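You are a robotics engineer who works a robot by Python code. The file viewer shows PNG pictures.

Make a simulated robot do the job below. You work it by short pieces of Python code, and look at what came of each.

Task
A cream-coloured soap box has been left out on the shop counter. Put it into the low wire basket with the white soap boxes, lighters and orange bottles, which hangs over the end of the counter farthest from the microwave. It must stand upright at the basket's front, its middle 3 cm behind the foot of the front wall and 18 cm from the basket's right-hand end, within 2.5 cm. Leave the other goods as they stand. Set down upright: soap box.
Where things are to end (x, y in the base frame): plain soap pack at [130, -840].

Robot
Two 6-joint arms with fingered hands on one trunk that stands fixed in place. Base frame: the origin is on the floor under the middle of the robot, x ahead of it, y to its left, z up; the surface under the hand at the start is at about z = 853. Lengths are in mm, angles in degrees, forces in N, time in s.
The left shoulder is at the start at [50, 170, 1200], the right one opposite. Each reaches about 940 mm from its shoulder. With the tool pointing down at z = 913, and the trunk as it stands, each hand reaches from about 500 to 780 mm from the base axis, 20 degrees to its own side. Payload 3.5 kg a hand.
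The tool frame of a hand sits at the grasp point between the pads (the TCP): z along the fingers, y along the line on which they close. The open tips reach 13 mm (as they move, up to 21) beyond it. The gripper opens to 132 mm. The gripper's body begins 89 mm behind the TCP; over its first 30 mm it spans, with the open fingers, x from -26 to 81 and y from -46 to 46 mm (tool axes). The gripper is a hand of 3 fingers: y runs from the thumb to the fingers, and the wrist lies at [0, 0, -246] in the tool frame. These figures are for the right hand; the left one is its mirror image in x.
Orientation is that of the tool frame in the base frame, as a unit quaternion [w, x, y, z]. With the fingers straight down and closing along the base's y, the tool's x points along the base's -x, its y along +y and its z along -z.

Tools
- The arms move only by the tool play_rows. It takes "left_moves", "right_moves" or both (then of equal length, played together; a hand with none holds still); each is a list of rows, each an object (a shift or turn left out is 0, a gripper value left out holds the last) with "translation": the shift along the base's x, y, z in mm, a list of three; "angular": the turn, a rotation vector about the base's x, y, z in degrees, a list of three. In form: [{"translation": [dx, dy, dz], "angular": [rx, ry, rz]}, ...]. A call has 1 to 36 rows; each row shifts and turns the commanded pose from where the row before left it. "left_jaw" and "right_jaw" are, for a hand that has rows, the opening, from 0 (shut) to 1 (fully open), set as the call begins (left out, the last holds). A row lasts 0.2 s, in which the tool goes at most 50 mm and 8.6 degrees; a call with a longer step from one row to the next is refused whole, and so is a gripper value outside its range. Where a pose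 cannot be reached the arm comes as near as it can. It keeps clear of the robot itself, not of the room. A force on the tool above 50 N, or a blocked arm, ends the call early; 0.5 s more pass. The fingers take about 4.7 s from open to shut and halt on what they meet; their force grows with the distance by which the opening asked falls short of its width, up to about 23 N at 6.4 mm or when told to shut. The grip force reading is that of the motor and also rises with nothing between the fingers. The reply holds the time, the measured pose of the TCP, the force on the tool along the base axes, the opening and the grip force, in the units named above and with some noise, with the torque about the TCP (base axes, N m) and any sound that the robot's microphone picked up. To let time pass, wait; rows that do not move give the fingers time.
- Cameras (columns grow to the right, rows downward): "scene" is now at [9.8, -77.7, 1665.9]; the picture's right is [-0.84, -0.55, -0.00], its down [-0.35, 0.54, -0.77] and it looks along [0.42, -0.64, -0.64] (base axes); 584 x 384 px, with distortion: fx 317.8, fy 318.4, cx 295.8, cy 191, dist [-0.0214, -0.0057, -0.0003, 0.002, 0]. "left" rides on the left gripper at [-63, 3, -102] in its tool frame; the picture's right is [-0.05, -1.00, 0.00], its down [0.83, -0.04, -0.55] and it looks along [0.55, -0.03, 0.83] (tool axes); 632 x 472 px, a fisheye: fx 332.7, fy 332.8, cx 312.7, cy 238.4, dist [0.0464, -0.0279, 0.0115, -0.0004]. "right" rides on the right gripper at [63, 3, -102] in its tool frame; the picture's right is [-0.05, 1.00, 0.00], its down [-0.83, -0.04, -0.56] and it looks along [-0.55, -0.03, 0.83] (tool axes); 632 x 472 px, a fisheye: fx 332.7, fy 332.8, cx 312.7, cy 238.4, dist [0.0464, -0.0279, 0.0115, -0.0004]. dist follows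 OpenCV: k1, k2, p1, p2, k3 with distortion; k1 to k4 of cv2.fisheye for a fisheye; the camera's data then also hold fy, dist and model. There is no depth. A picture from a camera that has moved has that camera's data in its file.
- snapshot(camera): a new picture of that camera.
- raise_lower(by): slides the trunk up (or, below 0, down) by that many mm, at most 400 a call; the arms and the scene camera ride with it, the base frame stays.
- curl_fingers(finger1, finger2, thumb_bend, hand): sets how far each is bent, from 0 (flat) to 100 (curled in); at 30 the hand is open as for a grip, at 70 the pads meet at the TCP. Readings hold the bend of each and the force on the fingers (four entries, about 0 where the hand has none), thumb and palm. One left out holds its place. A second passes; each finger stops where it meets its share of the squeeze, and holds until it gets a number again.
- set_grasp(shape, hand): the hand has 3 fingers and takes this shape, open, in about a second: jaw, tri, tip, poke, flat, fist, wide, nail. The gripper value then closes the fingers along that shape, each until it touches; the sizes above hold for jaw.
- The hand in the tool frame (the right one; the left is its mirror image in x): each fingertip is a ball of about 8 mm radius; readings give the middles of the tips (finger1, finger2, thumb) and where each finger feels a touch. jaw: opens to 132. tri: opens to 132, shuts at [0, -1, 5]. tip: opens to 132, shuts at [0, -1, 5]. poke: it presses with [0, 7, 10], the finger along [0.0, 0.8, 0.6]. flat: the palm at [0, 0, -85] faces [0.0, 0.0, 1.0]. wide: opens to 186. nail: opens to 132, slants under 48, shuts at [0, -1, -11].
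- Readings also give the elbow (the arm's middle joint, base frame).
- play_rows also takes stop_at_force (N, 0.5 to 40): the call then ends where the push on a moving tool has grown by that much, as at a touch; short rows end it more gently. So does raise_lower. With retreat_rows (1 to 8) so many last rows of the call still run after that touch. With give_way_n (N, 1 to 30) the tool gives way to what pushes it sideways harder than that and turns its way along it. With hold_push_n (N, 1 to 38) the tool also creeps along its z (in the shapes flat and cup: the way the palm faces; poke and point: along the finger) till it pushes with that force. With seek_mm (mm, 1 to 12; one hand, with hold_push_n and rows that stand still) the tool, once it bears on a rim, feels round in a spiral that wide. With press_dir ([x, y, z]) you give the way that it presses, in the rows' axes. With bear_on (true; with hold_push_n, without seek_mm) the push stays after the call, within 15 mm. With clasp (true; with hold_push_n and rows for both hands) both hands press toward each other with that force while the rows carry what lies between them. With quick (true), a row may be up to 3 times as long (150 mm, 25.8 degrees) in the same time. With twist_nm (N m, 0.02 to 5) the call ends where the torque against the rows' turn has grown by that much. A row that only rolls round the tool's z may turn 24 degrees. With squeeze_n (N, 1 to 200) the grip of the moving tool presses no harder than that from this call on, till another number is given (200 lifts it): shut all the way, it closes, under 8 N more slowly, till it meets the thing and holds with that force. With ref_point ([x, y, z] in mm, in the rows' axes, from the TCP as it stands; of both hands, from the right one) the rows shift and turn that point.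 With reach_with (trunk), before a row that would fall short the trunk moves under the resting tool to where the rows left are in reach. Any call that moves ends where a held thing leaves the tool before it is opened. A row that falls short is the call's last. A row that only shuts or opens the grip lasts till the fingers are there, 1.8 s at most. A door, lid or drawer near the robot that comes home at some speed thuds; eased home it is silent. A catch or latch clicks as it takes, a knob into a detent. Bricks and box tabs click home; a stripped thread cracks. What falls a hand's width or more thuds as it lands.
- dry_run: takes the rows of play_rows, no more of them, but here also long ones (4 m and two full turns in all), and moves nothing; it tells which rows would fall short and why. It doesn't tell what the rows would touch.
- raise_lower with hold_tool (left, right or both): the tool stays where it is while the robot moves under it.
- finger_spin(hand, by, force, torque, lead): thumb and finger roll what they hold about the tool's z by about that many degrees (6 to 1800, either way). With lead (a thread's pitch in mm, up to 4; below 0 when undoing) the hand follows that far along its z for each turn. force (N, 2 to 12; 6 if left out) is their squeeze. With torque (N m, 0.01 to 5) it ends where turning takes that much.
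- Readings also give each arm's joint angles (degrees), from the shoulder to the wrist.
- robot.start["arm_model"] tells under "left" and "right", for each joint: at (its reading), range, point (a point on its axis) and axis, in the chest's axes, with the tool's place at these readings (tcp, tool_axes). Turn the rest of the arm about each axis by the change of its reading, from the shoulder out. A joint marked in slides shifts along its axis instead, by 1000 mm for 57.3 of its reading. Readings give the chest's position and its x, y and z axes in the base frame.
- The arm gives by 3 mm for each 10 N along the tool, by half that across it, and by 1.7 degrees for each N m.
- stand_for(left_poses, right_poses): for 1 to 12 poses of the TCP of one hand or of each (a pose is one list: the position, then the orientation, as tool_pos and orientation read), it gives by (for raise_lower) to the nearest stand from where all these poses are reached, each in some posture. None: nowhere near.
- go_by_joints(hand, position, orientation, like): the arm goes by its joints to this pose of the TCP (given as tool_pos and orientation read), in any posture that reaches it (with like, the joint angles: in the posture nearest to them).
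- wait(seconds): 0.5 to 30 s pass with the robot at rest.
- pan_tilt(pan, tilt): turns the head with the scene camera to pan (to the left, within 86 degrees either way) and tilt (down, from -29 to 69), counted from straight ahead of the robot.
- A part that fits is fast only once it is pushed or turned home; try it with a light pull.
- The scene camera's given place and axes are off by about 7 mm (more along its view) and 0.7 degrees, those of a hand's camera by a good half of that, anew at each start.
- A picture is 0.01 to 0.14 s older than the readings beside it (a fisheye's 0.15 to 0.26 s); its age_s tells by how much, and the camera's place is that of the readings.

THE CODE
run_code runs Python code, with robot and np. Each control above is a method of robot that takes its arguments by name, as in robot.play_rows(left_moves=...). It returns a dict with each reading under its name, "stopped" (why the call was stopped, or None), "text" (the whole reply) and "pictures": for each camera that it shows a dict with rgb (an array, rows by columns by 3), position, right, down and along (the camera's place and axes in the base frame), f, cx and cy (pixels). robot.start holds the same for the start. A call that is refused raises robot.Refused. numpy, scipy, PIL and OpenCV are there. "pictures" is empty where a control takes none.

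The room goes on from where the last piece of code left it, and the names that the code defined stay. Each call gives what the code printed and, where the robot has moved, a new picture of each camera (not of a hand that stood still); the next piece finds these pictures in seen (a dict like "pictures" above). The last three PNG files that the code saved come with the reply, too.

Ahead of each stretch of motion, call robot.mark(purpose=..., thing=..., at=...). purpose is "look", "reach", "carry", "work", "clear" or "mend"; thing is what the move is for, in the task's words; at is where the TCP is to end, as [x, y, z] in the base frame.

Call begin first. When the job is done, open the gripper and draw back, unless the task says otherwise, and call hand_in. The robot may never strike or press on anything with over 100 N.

Request:
begin()

```text
The code runs in /workdir/runs/start0.
clock: 0.0
left_tool_pos: [599.3, -14.5, 1138.1]
left_orientation: [0.001, 0.0, 1.0, 0.0]
left_wrist_force: [-0.3, -0.8, 0.6]
left_ft_torque: [0.01, 0.0, 0.01]
left_opening: 131.8
left_grip_force: 0.0
left_shape: jaw
left_bend: [30.0, 30.0, 30.0]
left_finger forces: [0.0, 0.1, 0.0, 0.0, 0.0, 0.1]
left_fingertips: [[-12.1, 73.9, 5.0], [11.1, 74.4, 4.5], [-0.1, -74.8, 4.3]]
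left_joint angles: [-18.6, 107.7, 0.0, 10.7, 0.0, -107.7, 108.6]
left_elbow: [506.5, 16.4, 1356.7]
right_tool_pos: [387.5, -546.5, 1136.3]
right_orientation: [0.001, 0.0, 1.0, 0.0]
right_wrist_force: [0.0, -1.1, 0.1]
right_ft_torque: [0.0, 0.04, -0.01]
right_opening: 131.9
right_grip_force: 0.1
right_shape: jaw
right_bend: [30.0, 30.0, 30.0]
right_finger forces: [0.1, 0.0, 0.0, 0.0, 0.1, 0.0]
right_fingertips: [[11.9, 72.7, 5.1], [-11.5, 74.0, 5.1], [-0.6, -75.6, 4.5]]
right_joint angles: [48.1, 110.1, 0.0, 6.8, 0.0, -110.1, -138.1]
right_elbow: [326.6, -475.3, 1350.9]
trunk travel left (down, up): [-685.0, 25.0]
chest position: [0.3, -1.0, 1198.9]
chest axes: [[1.0, 0.0, 0.0], [0.0, 1.0, 0.0006], [0.0, -0.0006, 1.0]]
head pan, tilt: [-56.9, 39.8]
at 0 s; pictures: scene, right, left
```

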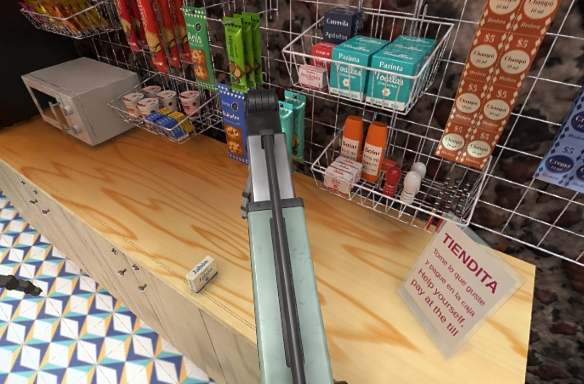

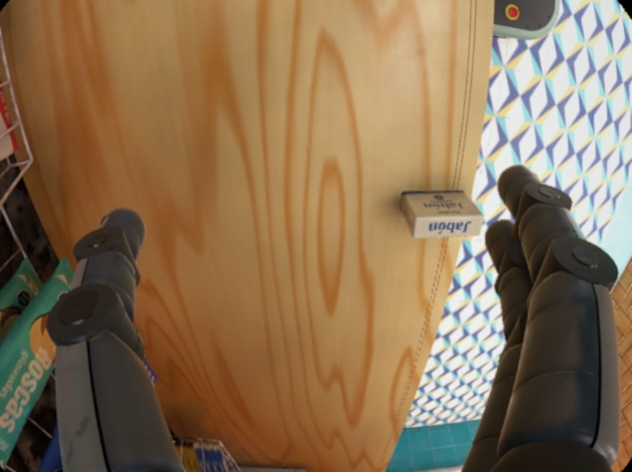

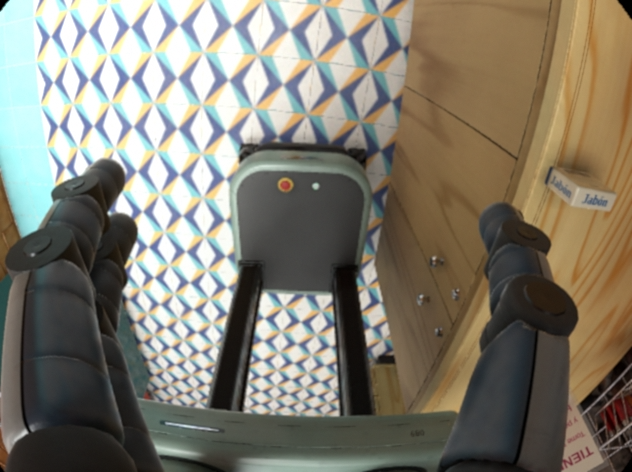

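```python
from PIL import Image
import cv2, json
s=robot.start
print(s.keys())
for k,v in s['pictures'].items():
    print(k,{a:b for a,b in v.items() if a!='rgb'}, v['rgb'].shape)
print(json.dumps(s['arm_model'],default=str))
def save(p,name,box=None,sc=3):
    im=Image.fromarray(np.asarray(p['rgb']).astype(np.uint8))
    if box: im=im.crop(box)
    im=im.resize((int(im.width*sc),int(im.height*sc)),Image.LANCZOS); im.save(name)
save(s['pictures']['scene'],'a.png',None,3)
save(s['pictures']['scene'],'b.png',(290,90,530,270),6)
save(s['pictures']['right'],'c.png',(380,160,510,260),8)
```

```text
dict_keys(['stopped', 'text', 'clock', 'left_tool_pos', 'left_orientation', 'left_wrist_force', 'left_ft_torque', 'left_opening', 'left_grip_force', 'left_shape', 'left_bend', 'left_finger forces', 'left_fingertips', 'left_joint angles', 'left_elbow', 'right_tool_pos', 'right_orientation', 'right_wrist_force', 'right_ft_torque', 'right_opening', 'right_grip_force', 'right_shape', 'right_bend', 'right_finger forces', 'right_fingertips', 'right_joint angles', 'right_elbow', 'trunk travel left (down, up)', 'chest position', 'chest axes', 'head pan, tilt', 'pictures', 'arm_model'])
scene {'position': array([   9.8,  -77.7, 1665.9]), 'right': array([-8.382e-01, -5.454e-01, -3.000e-04]), 'down': array([-0.3492,  0.5372, -0.7678]), 'along': array([ 0.4189, -0.6434, -0.6407]), 'f': 317.8, 'cx': 295.8, 'cy': 191.0, 'fy': 318.4, 'dist': array([-0.0214, -0.0057, -0.0003,  0.002 ,  0.    ]), 'model': 'radial', 'age_s': 0.088} (384, 584, 3)
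right {'position': array([ 324.7, -542.6, 1241.2]), 'right': array([0.0521, 0.9986, 0.0015]), 'down': array([ 0.8311, -0.0442,  0.5544]), 'along': array([ 0.5537, -0.0276, -0.8323]), 'f': 332.7, 'cx': 312.7, 'cy': 238.4, 'fy': 332.8, 'dist': array([ 0.0464, -0.0279,  0.0115, -0.0004]), 'model': 'fisheye', 'age_s': 0.173} (472, 632, 3)
left {'position': array([ 662.5,  -13.1, 1239.1]), 'right': array([ 0.051 , -0.9987, -0.0013]), 'down': array([-0.8317, -0.0431,  0.5535]), 'along': array([-0.5529, -0.0271, -0.8328]), 'f': 332.7, 'cx': 312.7, 'cy': 238.4, 'fy': 332.8, 'dist': array([ 0.0464, -0.0279,  0.0115, -0.0004]), 'model': 'fisheye', 'age_s': 0.216} (472, 632, 3)
{"left": {"at": [-18.6, 107.7, 0.01, 10.73, -0.01, -107.68, 108.58], "range": [[-107.0, 107.0], [38.0, 138.0], [0.0, 0.0], [0.0, 16.0], [-164.0, 164.0], [-115.0, 115.0], [-172.0, 172.0]], "point": [[50.0, 170.7, -129.4], [50.0, 170.8, 0.6], [320.9, 79.7, 91.8], [508.1, 16.7, 154.9], [508.1, 16.7, 154.9], [598.4, -13.6, 185.3], [598.4, -13.6, 120.3]], "axis": [[0.0, 0.0006, 1.0], [-0.3189, -0.9478, 0.0006], [0.0, 0.0, 0.0], [0.9029, -0.3036, 0.3042], [-0.9029, 0.3036, -0.3042], [-0.3188, -0.9478, 0.0004], [-0.0003, 0.0005, 1.0]], "slides": [false, false, false, true, false, false, false], "tcp": [598.5, -13.7, -61.0], "tool_axes": [[-1.0, 0.0003, -0.0003], [0.0003, 1.0, -0.0005], [0.0003, -0.0005, -1.0]]}, "right": {"at": [48.08, 110.07, 0.0, 6.76, 0.0, -110.08, -138.08], "range": [[-107.0, 107.0], [38.0, 138.0], [0.0, 0.0], [0.0, 16.0], [-164.0, 164.0], [-115.0, 115.0], [-172.0, 172.0]], "point": [[50.0, -169.3, -129.2], [50.0, -169.2, 0.8], [238.2, -378.8, 103.9], [324.8, -475.3, 151.4], [324.8, -475.3, 151.4], [387.6, -545.1, 185.7], [387.6, -545.2, 120.7]], "axis": [[0.0, -0.0006, -1.0], [-0.7441, -0.6681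, 0.0004], [0.0, 0.0, 0.0], [0.6275, -0.6987, 0.3437], [0.6275, -0.6987, 0.3437], [-0.7441, -0.6681, 0.0005], [0.0, -0.0006, -1.0]], "slides": [false, false, false, true, false, false, false], "tcp": [387.6, -545.3, -60.6], "tool_axes": [[-1.0, 0.0, 0.0], [0.0, 1.0, -0.0006], [0.0, -0.0006, -1.0]]}}
at 0 s; pictures: a.png, b.png, c.png
```

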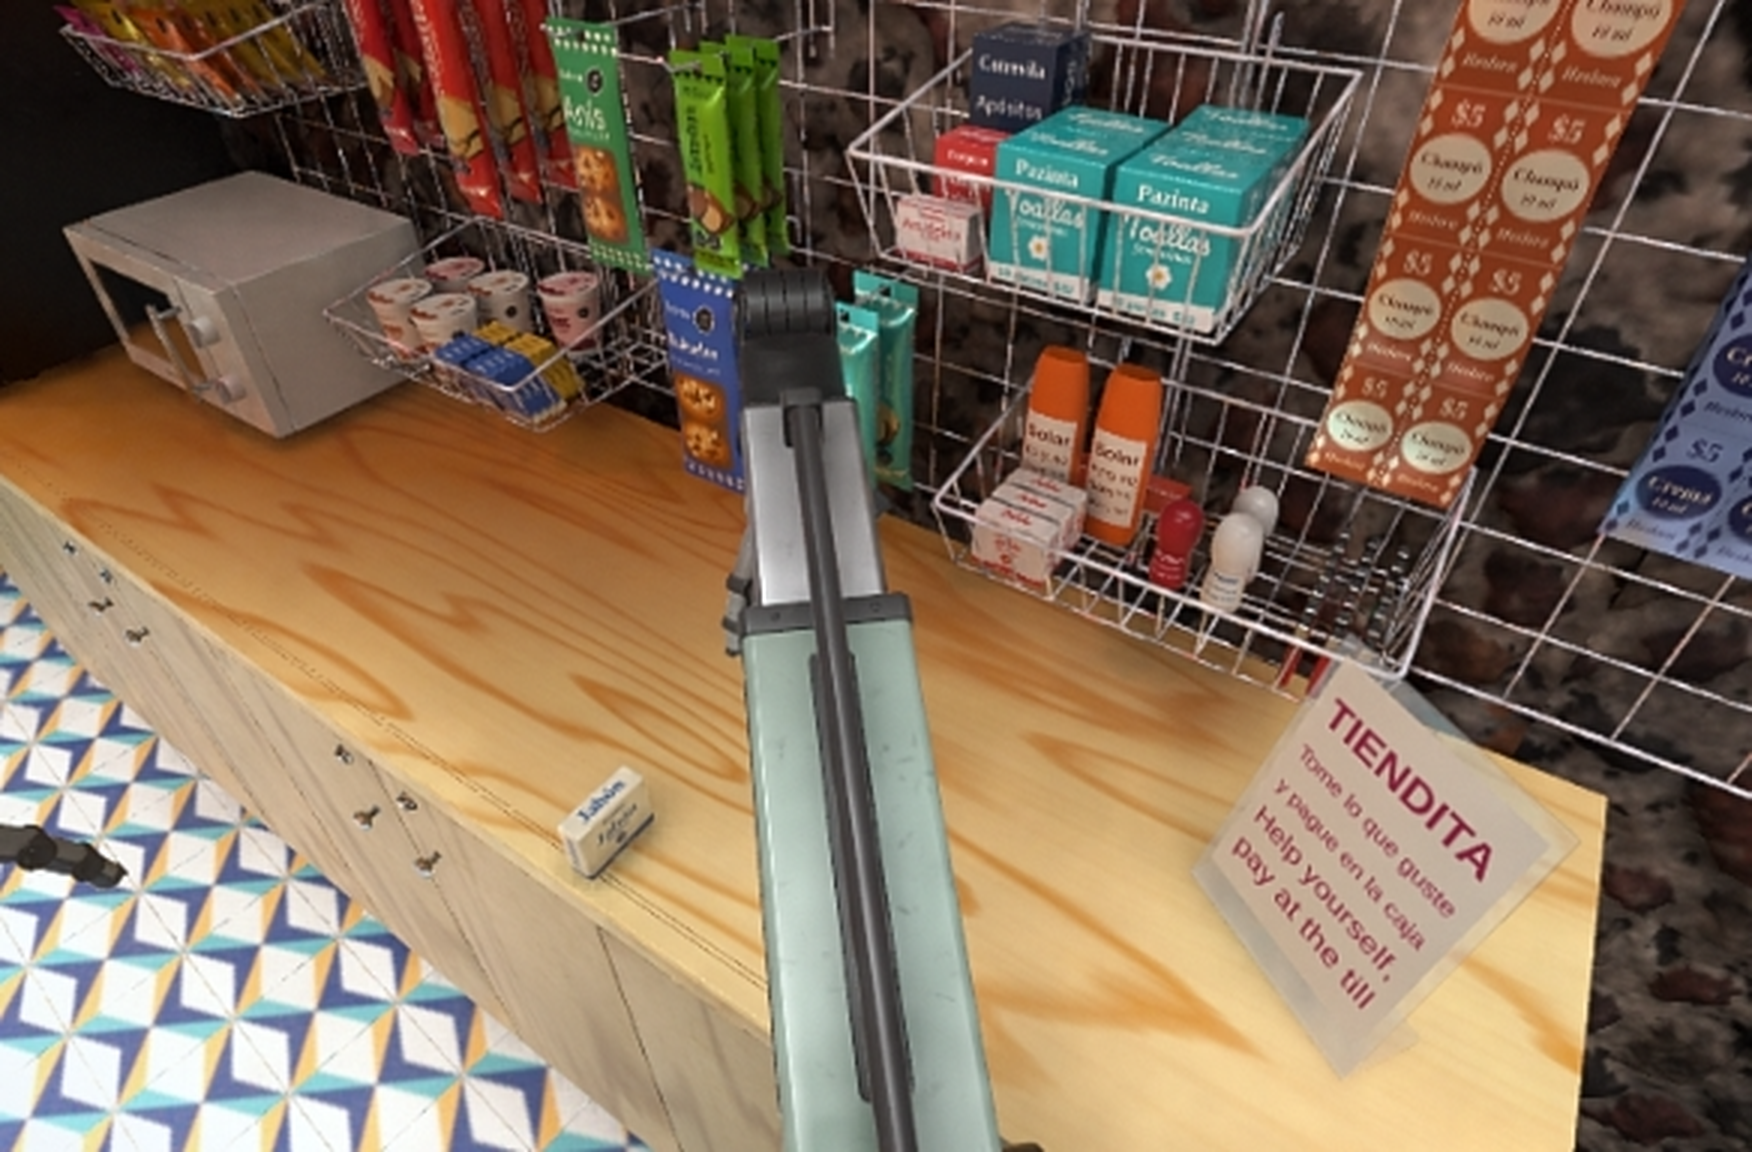

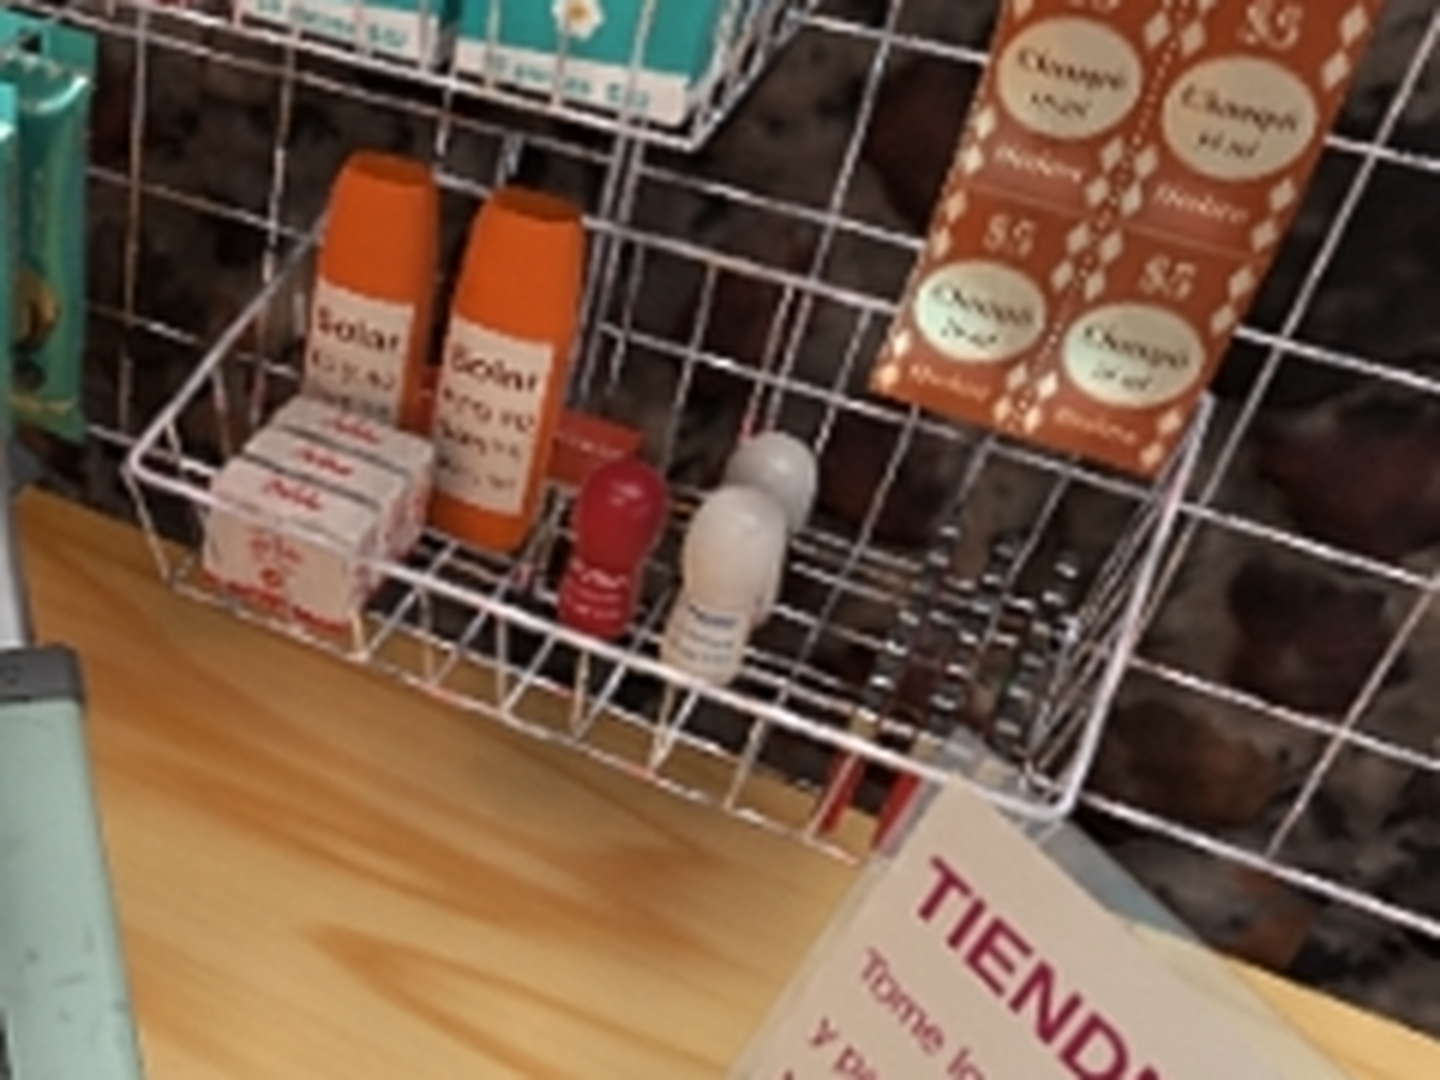

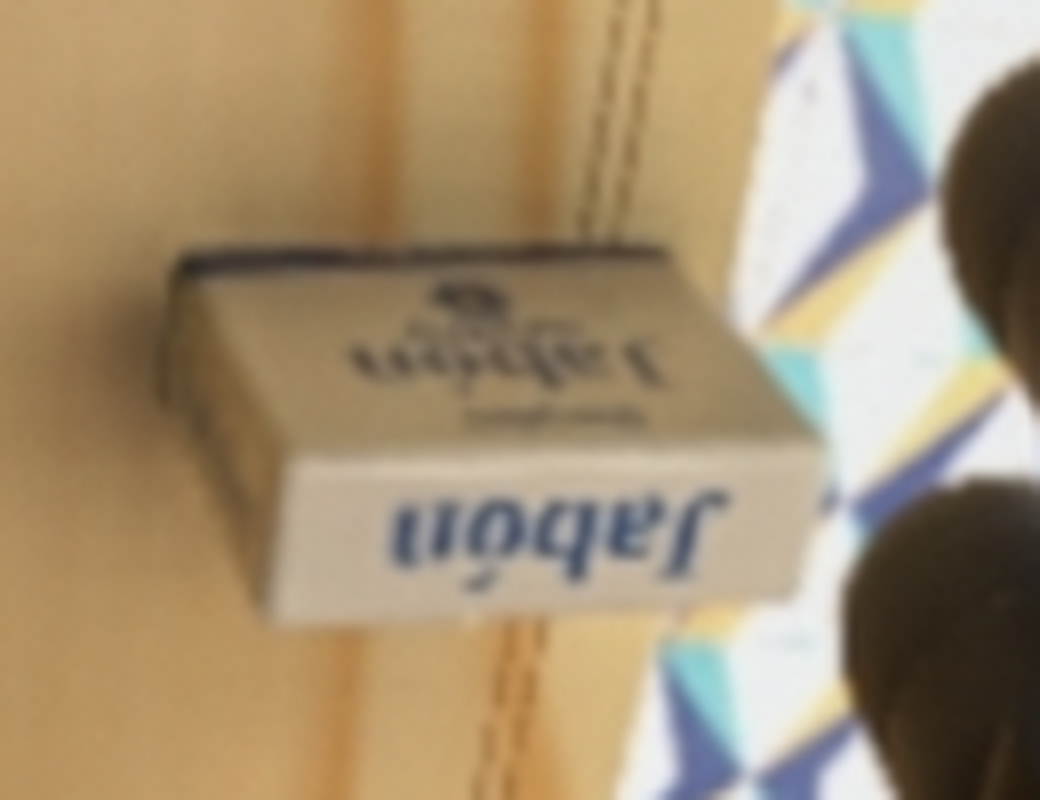

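```python
from scipy.spatial.transform import Rotation as R
from scipy.optimize import least_squares
def K(p): return np.array([[p['f'],0,p['cx']],[0,p['fy'],p['cy']],[0,0,1.]])
def ray(p,u,v):
    pt=np.array([[[u,v]]],float)
    if p['model']=='fisheye': n=cv2.fisheye.undistortPoints(pt,K(p),np.array(p['dist'],float))
    else: n=cv2.undistortPoints(pt,K(p),np.array(p['dist'],float))
    x,y=n.ravel()
    d=x*np.array(p['right'])+y*np.array(p['down'])+np.array(p['along'])
    return np.array(p['position'],float), d/np.linalg.norm(d)
def proj(p,P):
    P=np.atleast_2d(np.array(P,float))-p['position']
    M=np.array([p['right'],p['down'],p['along']])
    c=P@M.T
    if p['model']=='fisheye':
        r=np.hypot(c[:,0],c[:,1]); th=np.arctan2(r,c[:,2]); k=p['dist']
        td=th*(1+k[0]*th**2+k[1]*th**4+k[2]*th**6+k[3]*th**8)
        return np.stack([p['f']*td*c[:,0]/r+p['cx'],p['fy']*td*c[:,1]/r+p['cy']],1)
    return cv2.projectPoints(c,np.zeros(3),np.zeros(3),K(p),np.array(p['dist'],float))[0].reshape(-1,2)
def hit(p,u,v,val,ax=2):
    o,d=ray(p,u,v); return o+d*(val-o[ax])/d[ax]
def tri(obs):
    A=np.zeros((3,3));b=np.zeros(3);rs=[]
    for p,u,v in obs:
        o,d=ray(p,u,v); M=np.eye(3)-np.outer(d,d); A+=M;b+=M@o; rs.append((o,M))
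    X=np.linalg.solve(A,b)
    return X.round(1),[round(float(np.linalg.norm(M@(X-o))),1) for o,M in rs]
np.set_printoptions(suppress=True,precision=2)
S0,R0,L0=[s['pictures'][k] for k in('scene','right','left')]
def grid(p,name,box,sc,step=10,pts=None):
    from PIL import ImageDraw
    im=Image.fromarray(np.asarray(p['rgb']).astype(np.uint8)).crop(box)
    im=im.resize((im.width*sc,im.height*sc),Image.BICUBIC); d=ImageDraw.Draw(im)
    for u in range((box[0]//step+1)*step,box[2],step):
        x=(u-box[0]+.5)*sc; d.line([x,0,x,8],fill='yellow'); d.text((x+2,8),str(u),fill='yellow')
    for v in range((box[1]//step+1)*step,box[3],step):
        y=(v-box[1]+.5)*sc; d.line([0,y,8,y],fill='yellow'); d.text((10,y-4),str(v),fill='yellow')
    if pts is not None:
        for u,v in pts:
            x=(u-box[0]+.5)*sc;y=(v-box[1]+.5)*sc; d.ellipse([x-3,y-3,x+3,y+3],outline='lime')
    im.save(name)
grid(S0,'a.png',(175,245,230,300),16)
grid(L0,'b.png',(535,155,625,225),12)
grid(R0,'c.png',(390,180,495,245),10)
for z in (900,950,1000,1050): print(z,proj(S0,[130,-840,z]))
```

```text
900 [[392.86 233.09]]
950 [[395.98 222.23]]
1000 [[399.29 210.65]]
1050 [[402.83 198.27]]
at 0 s; pictures: a.png, b.png, c.png
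```

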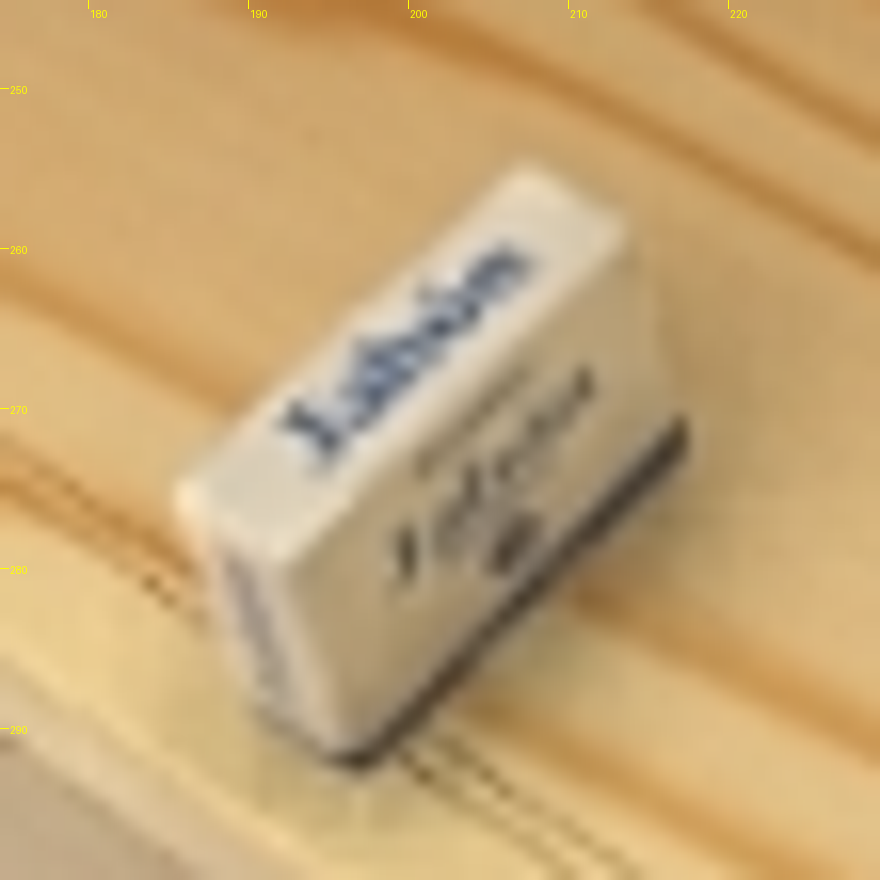

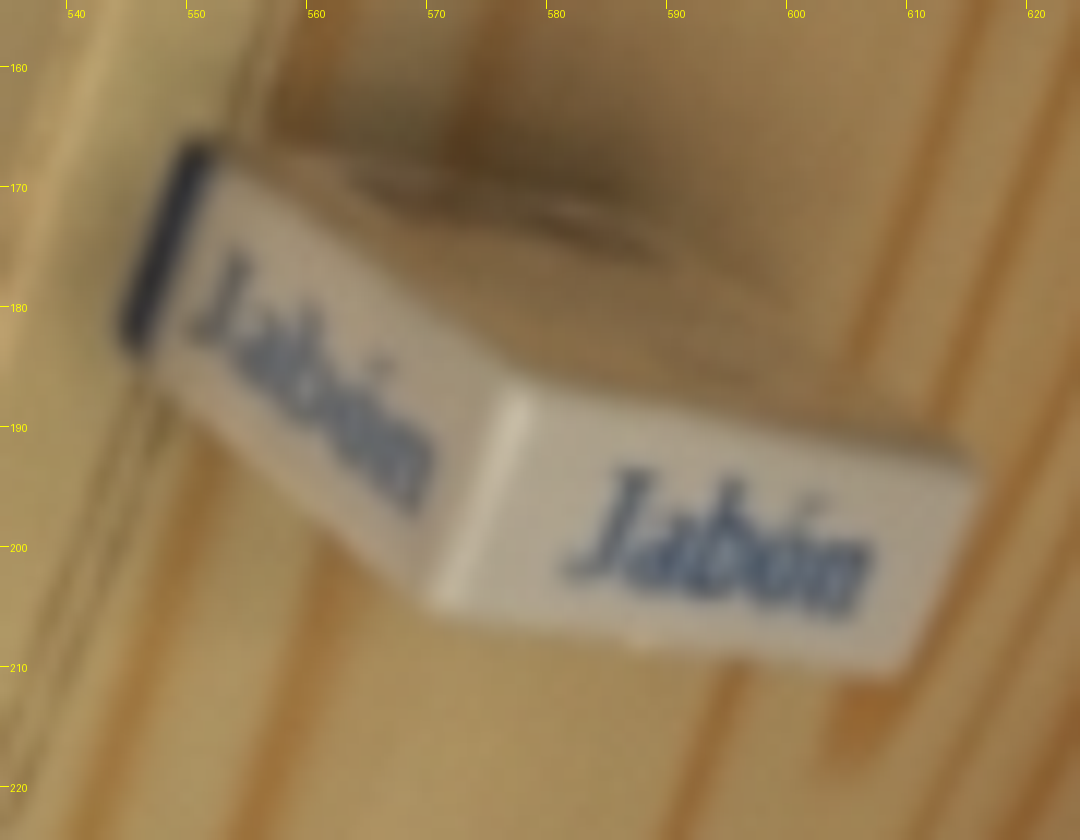

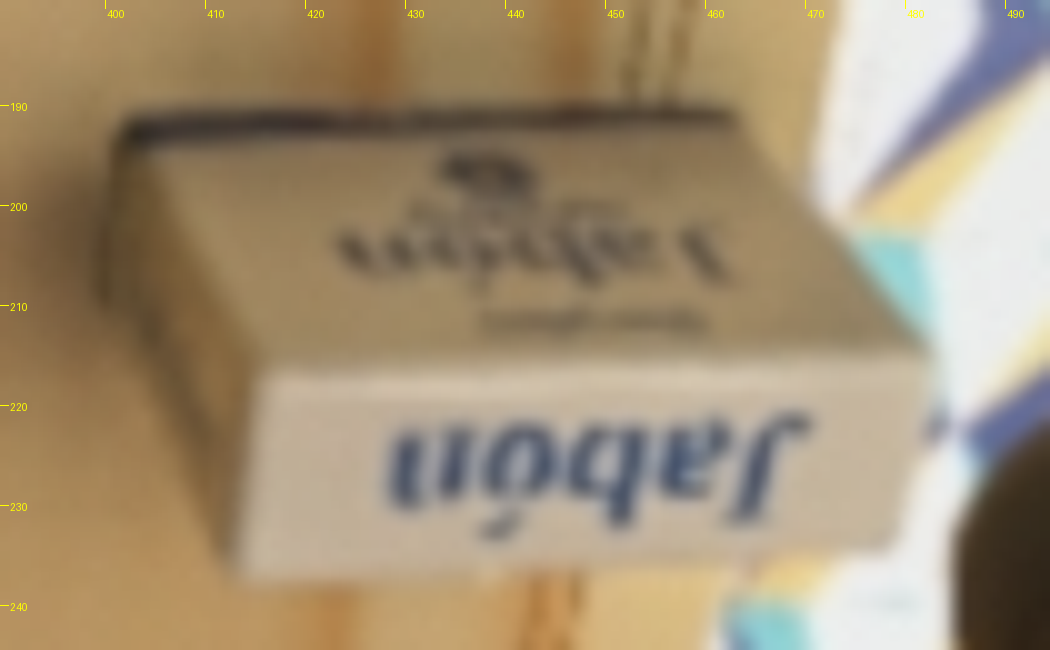

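```python
# top corners: A(-x,+y) B(+x,+y) C(+x,-y) D(-x,-y); bottom a,d
obs={'A':[(S0,191.7,280),(R0,483,215),(L0,570.5,205.7)],
'B':[(S0,185,275),(R0,478.7,234.5),(L0,577.5,185.7)],
'C':[(S0,207.5,254),(R0,412.5,238.3),(L0,616.7,193.7)],
'D':[(S0,214.2,258.3),(R0,415.5,216),(L0,609.3,211.2)],
'a':[(S0,196.7,293),(R0,463,190),(L0,543.7,184)],
'd':[(S0,218,272.7),(R0,401.5,191.3)]}
for k,o in obs.items(): print(k,tri(o), tri(o[1:]) if len(o)>2 else '', hit(R0,*o[1][1:],853 if k.islower() else 908))
grid(S0,'a.png',(300,100,500,250),8)
grid(R0,'b.png',(0,0,120,300),4)
grid(L0,'c.png',(520,330,632,472),7)
```

```text
A (array([ 520.5, -348.9,  925.4]), [4.9, 7.0, 3.2]) (array([ 517.7, -351.4,  923.5]), [4.5, 4.5]) [ 522.68 -340.15  908.  ]
B (array([ 548.6, -348.8,  924.9]), [4.6, 7.1, 2.9]) (array([ 546.3, -350.2,  922.7]), [4.6, 4.6]) [ 551.7  -339.59  908.  ]
C (array([ 548.6, -435.7,  925.4]), [4.8, 6.4, 1.8]) (array([ 546.4, -436.9,  923.1]), [3.8, 3.8]) [ 552.77 -430.47  908.  ]
D (array([ 520. , -435.4,  925.2]), [5.7, 7.9, 2.6]) (array([ 517.2, -437.1,  922.6]), [4.8, 4.8]) [ 520.99 -430.32  908.  ]
a (array([ 519.8, -349.2,  860.3]), [5.8, 7.7, 2.5]) (array([ 516.9, -351. ,  857.1]), [4.5, 4.5]) [ 514.77 -346.99  853.  ]
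d (array([ 518.7, -434.8,  858.1]), [5.7, 5.7])  [ 514.94 -435.13  853.  ]
at 0 s; pictures: a.png, b.png, c.png
```

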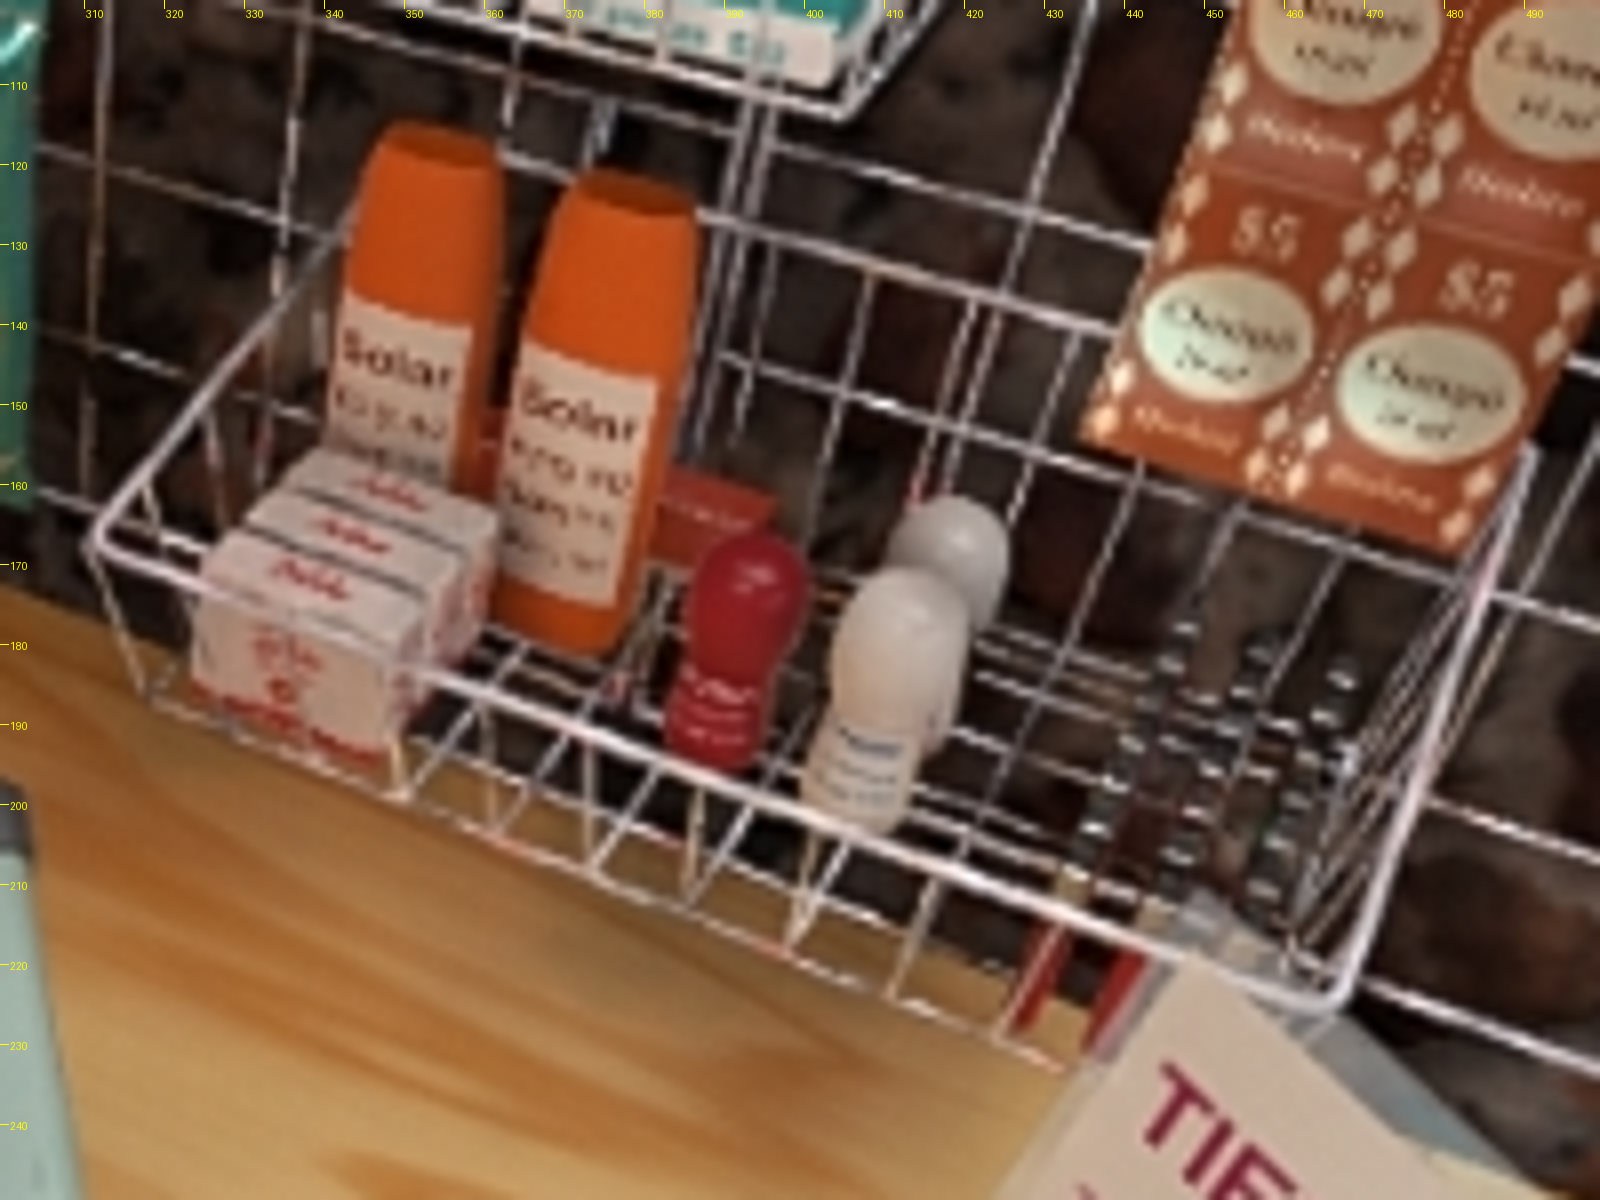

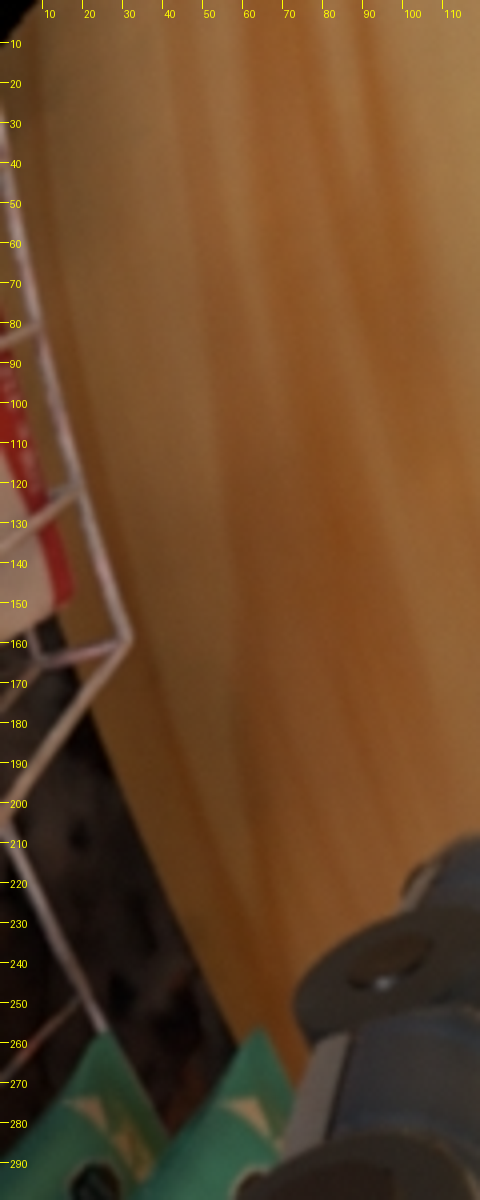

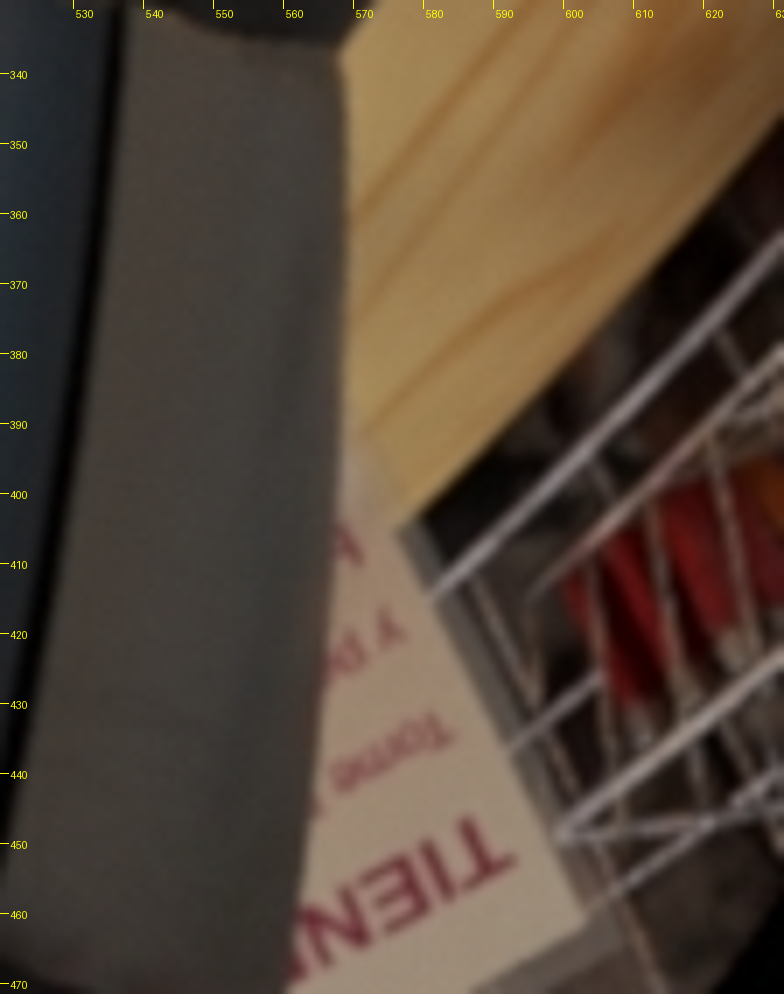

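```python
print('bottom front left',tri([(S0,317.5,186.5),(R0,32,159)]))
print('rim front left',tri([(S0,310.8,167),(R0,-3,210)]))
print('rim front right',tri([(S0,466.5,225.5),(L0,599.5,449)]))
print('sign top-left paper',tri([(S0,448,218.5),(L0,603,461)]))
```

```text
bottom front left (array([ 368.8, -752.6, 1050.4]), [1.6, 1.6])
rim front left (array([ 378.9, -725.7, 1126.2]), [6.6, 6.6])
rim front right (array([ -46.2, -782.4, 1087. ]), [1.8, 1.8])
sign top-left paper (array([  -0.4, -728.4, 1130.5]), [0.6, 0.6])
at 0 s; pictures: none, as the robot has not moved
```

```python
print('counter front edge',[hit(S0,u/3,v/3,853) for u,v in [(0,475),(400,768),(760,1030)]])
print('counter back edge',[hit(S0,u/3,v/3,853) for u,v in [(620,410),(900,520),(1606,798)]])
for z in (1070,1080,1087,1095):
    print('rim',z,hit(S0,310.8,167,z),hit(S0,466.5,225.5,z))
for z in (980,990,1000,1010,1020,1030):
    print('foot',z,hit(S0,317.5,186.5,z),hit(S0,373,208,z),hit(S0,424,229.5,z),hit(R0,32,159,z),hit(R0,8,80,z),hit(L0,595,415,z),hit(L0,631,379.5,z))
for y in (-770,-790,-810):
    print('upper',y,'rimL',hit(S0,283,50,y,1),'rimR',hit(S0,416,78,y,1),'footR',hit(S0,405,114,y,1),'footL',hit(S0,293,85,y,1))
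grid(S0,'a.png',(270,0,480,130),7)
grid(S0,'b.png',(380,190,560,384),6)
```

```text
counter front edge [array([1841.13, -333.82,  853.  ]), array([ 803.51, -332.97,  853.  ]), array([ 302.52, -327.9 ,  853.  ])]
counter back edge [array([ 1150.93, -1006.48,   853.  ]), array([  590.42, -1002.47,   853.  ]), array([-289.56, -995.69,  853.  ])]
rim 1070 [ 424.56 -803.22 1070.  ] [ -48.67 -800.57 1070.  ]
rim 1080 [ 417.6  -791.04 1080.  ] [ -47.69 -788.44 1080.  ]
rim 1087 [ 412.73 -782.52 1087.  ] [ -47.   -779.95 1087.  ]
rim 1095 [ 407.16 -772.78 1095.  ] [ -46.21 -770.25 1095.  ]
foot 980 [ 409.03 -827.14  980.  ] [ 207.63 -829.37  980.  ] [  45.22 -824.05  980.  ] [ 385.57 -833.45  980.  ] [ 299.6  -835.16  980.  ] [ -68.26 -851.44  980.  ] [ 103.38 -849.51  980.  ]
foot 990 [ 403.21 -816.21  990.  ] [ 204.75 -818.41  990.  ] [  44.7  -813.17  990.  ] [ 383.24 -822.31  990.  ] [ 300.56 -823.96  990.  ] [ -40.06 -819.08  990.  ] [ 124.96 -817.23  990.  ]
foot 1000 [ 397.39 -805.28 1000.  ] [ 201.86 -807.45 1000.  ] [  44.18 -802.29 1000.  ] [ 380.91 -811.18 1000.  ] [ 301.52 -812.76 1000.  ] [ -11.85 -786.73 1000.  ] [ 146.54 -784.94 1000.  ]
foot 1010 [ 391.57 -794.36 1010.  ] [ 198.98 -796.49 1010.  ] [  43.67 -791.41 1010.  ] [ 378.58 -800.04 1010.  ] [ 302.48 -801.56 1010.  ] [  16.35 -754.37 1010.  ] [ 168.12 -752.66 1010.  ]
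foot 1020 [ 385.75 -783.43 1020.  ] [ 196.09 -785.53 1020.  ] [  43.15 -780.53 1020.  ] [ 376.25 -788.91 1020.  ] [ 303.44 -790.36 1020.  ] [  44.56 -722.02 1020.  ] [ 189.7  -720.38 1020.  ]
foot 1030 [ 379.93 -772.51 1030.  ] [ 193.21 -774.57 1030.  ] [  42.63 -769.64 1030.  ] [ 373.92 -777.77 1030.  ] [ 304.4  -779.16 1030.  ] [  72.76 -689.66 1030.  ] [ 211.28 -688.1  1030.  ]
upper -770 rimL [ 499.58 -770.   1425.03] rimR [ 159.56 -770.   1421.91] footR [ 164.72 -770.   1338.42] footL [ 469.53 -770.   1340.34]
upper -790 rimL [ 513.73 -790.   1418.08] rimR [ 163.89 -790.   1414.86] footR [ 169.2  -790.   1328.96] footL [ 482.81 -790.   1330.94]
upper -810 rimL [ 527.88 -810.   1411.12] rimR [ 168.21 -810.   1407.81] footR [ 173.67 -810.   1319.5 ] footL [ 496.09 -810.   1321.53]
at 0 s; pictures: a.png, b.png
```

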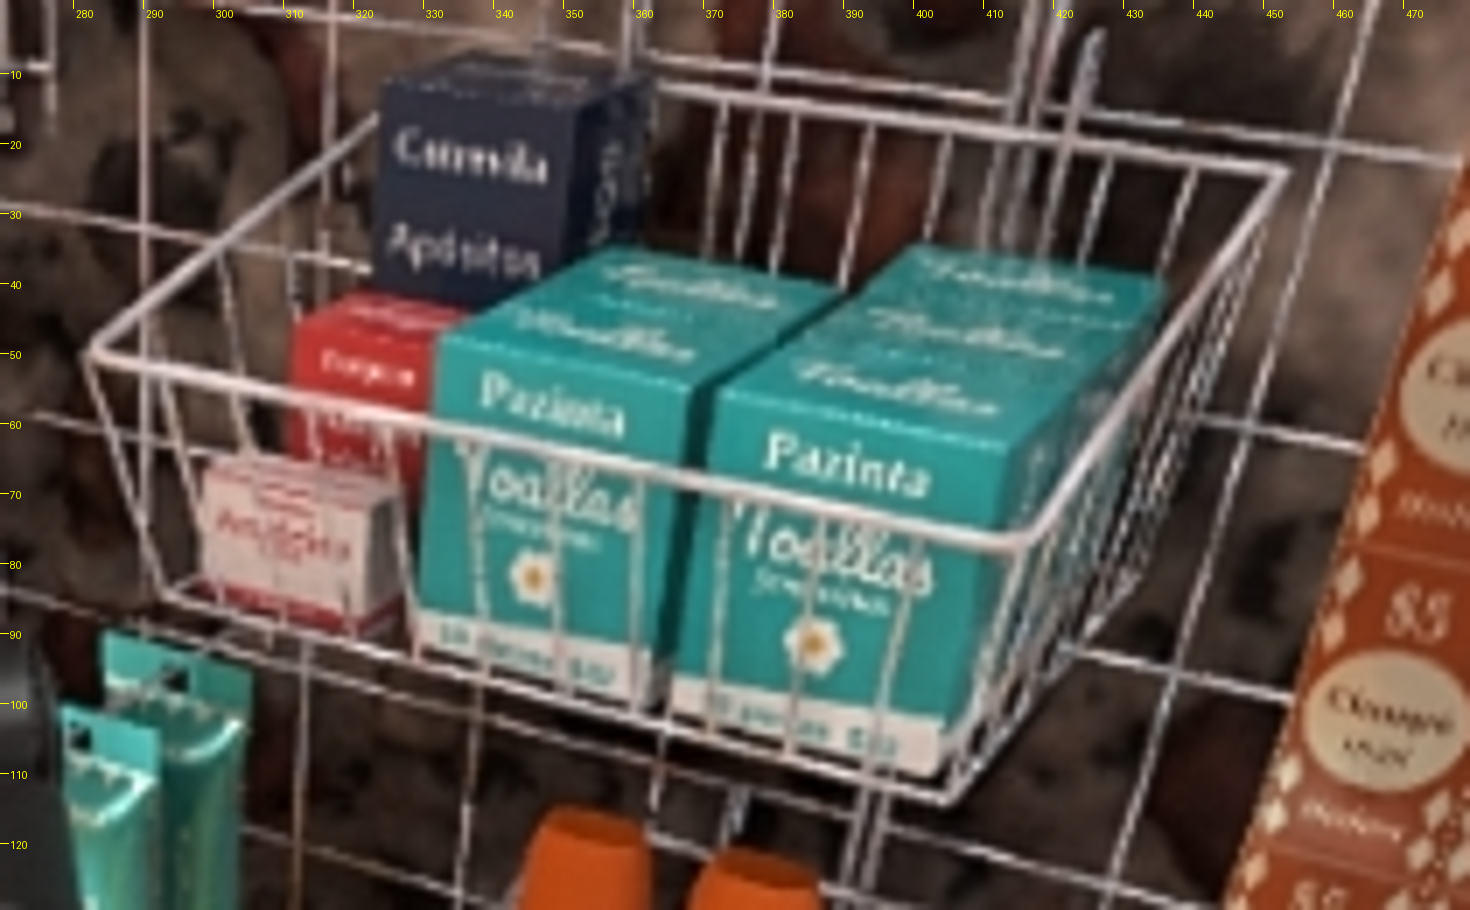

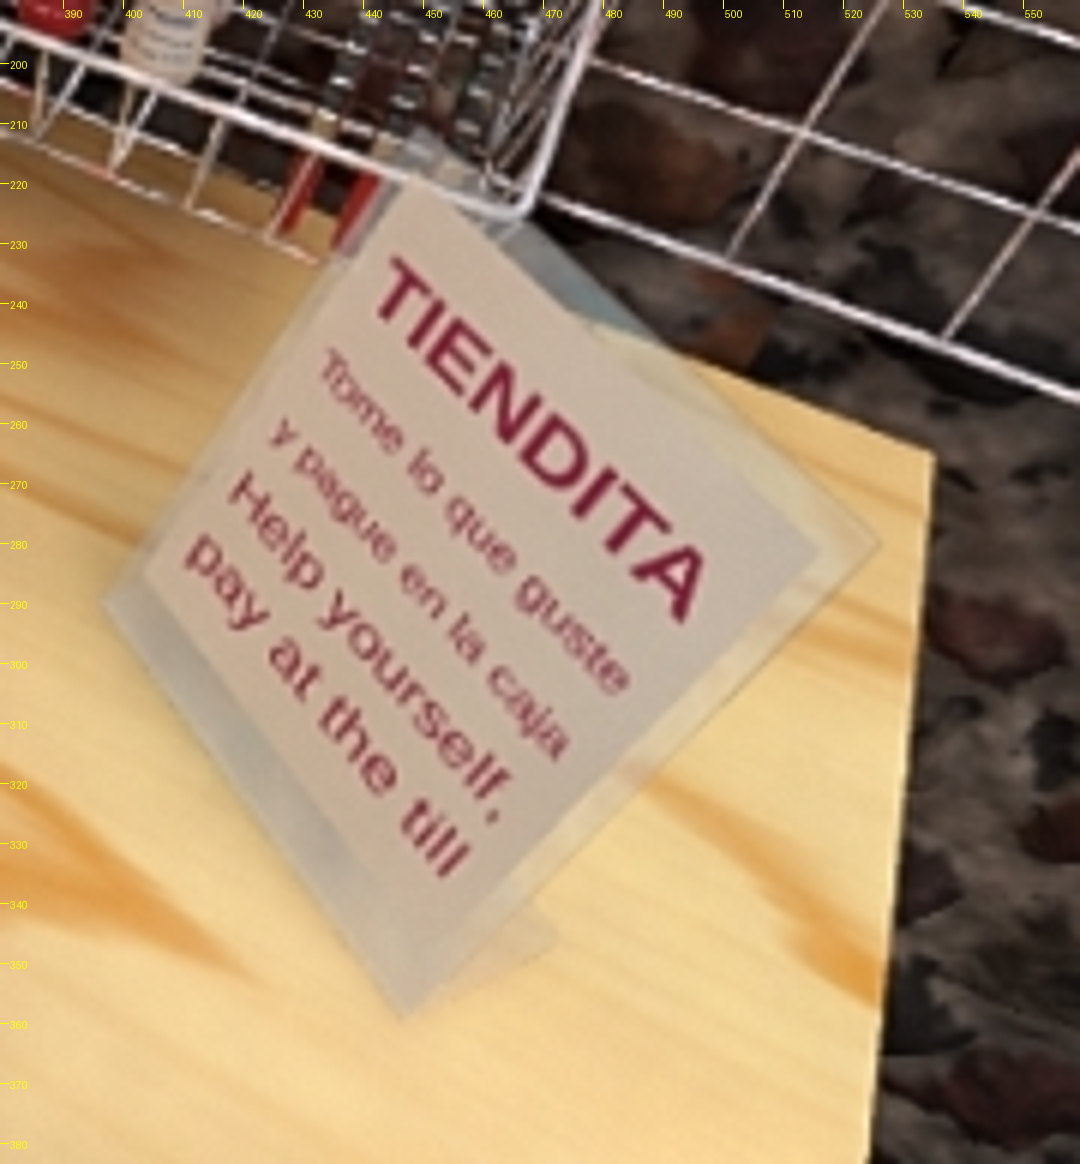

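```python
for z in (1087,1100,1120): print('low back right rim',hit(S0,491,156,z))
print('same x',hit(S0,491,156,-47,0))
for yb in (-985,-1000,-1015):
    b=hit(S0,453,24,yb,1); print('upper back R',b,'front R',hit(S0,416,77,b[2]),'by x',hit(S0,416,77,b[0],0),'frontL',hit(S0,282.5,49.5,b[2]))
zf=995
for n,(u,v) in dict(white_front=(405,204),red_front=(388,196),orange=(368,181),lighter=(427,228),soapFR=(346.5,196),soapFL=(323,186)).items(): print(n,hit(S0,u,v,zf))
print('soap tops',[hit(S0,u,v,zf+65) for u,v in [(324,172),(349,181),(362,163),(339,155)]])
for z in (1070,1085,1100): print('deo heads',z,hit(S0,412,179,z),hit(S0,393,174,z),hit(S0,418,169,z))
print('sign',hit(S0,396,289,853),hit(S0,446.5,359,853))
for y in (-800,-850,-900,-950): print('strip',hit(S0,434.5,154.5,y,1),hit(S0,482,169,y,1))
print(proj(S0,[387.6,-546,1384.6]))
grid(S0,'a.png',(225,75,320,230),7,pts=proj(S0,[[387.6,-546,1384.6],[387.6,-546,1320],[324.7,-542.6,1241.2]]))
```

```text
low back right rim [  -52.86 -1160.16  1087.  ]
low back right rim [  -51.45 -1135.85  1100.  ]
low back right rim [  -49.29 -1098.45  1120.  ]
same x [  -47.   -1058.93  1141.14]
upper back R [ 150.25 -985.   1489.05] front R [ 119.61 -583.68 1489.05] by x [ 150.25 -724.91 1439.69] frontL [ 372.01 -588.09 1489.05]
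upper back R [  152.58 -1000.    1486.13] front R [ 121.42 -592.05 1486.13] by x [ 152.58 -735.61 1435.95] frontL [ 378.   -596.53 1486.13]
upper back R [  154.9 -1015.   1483.2] front R [ 123.24 -600.41 1483.2 ] by x [ 154.9  -746.31 1432.21] frontL [ 383.98 -604.97 1483.2 ]
white_front [ 125.99 -885.05  995.  ]
red_front [ 184.7 -892.8  995. ]
orange [ 270.35 -930.81  995.  ]
lighter [  38.81 -818.42  995.  ]
soapFR [ 297.3  -819.64  995.  ]
soapFL [ 386.16 -823.11  995.  ]
soap tops [array([ 381.93, -814.89, 1060.  ]), array([ 294.36, -816.13, 1060.  ]), array([ 300.53, -927.75, 1060.  ]), array([ 386.61, -928.96, 1060.  ])]
deo heads 1070 [ 131.88 -918.41 1070.  ] [ 189.75 -911.21 1070.  ] [ 131.9  -980.62 1070.  ]
deo heads 1085 [ 128.81 -897.25 1085.  ] [ 185.22 -890.23 1085.  ] [ 128.83 -957.89 1085.  ]
deo heads 1100 [ 125.73 -876.09 1100.  ] [ 180.69 -869.25 1100.  ] [ 125.75 -935.16 1100.  ]
sign [  52.59 -679.35  853.  ] [-120.52 -555.63  853.  ]
strip [  80.62 -800.   1242.89] [ -26.44 -800.   1242.21]
strip [  85.52 -850.   1213.61] [ -28.95 -850.   1212.88]
strip [  90.42 -900.   1184.32] [ -31.46 -900.   1183.55]
strip [  95.33 -950.   1155.04] [ -33.96 -950.   1154.22]
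[[265.52 107.79]]
at 0 s; pictures: a.png
```

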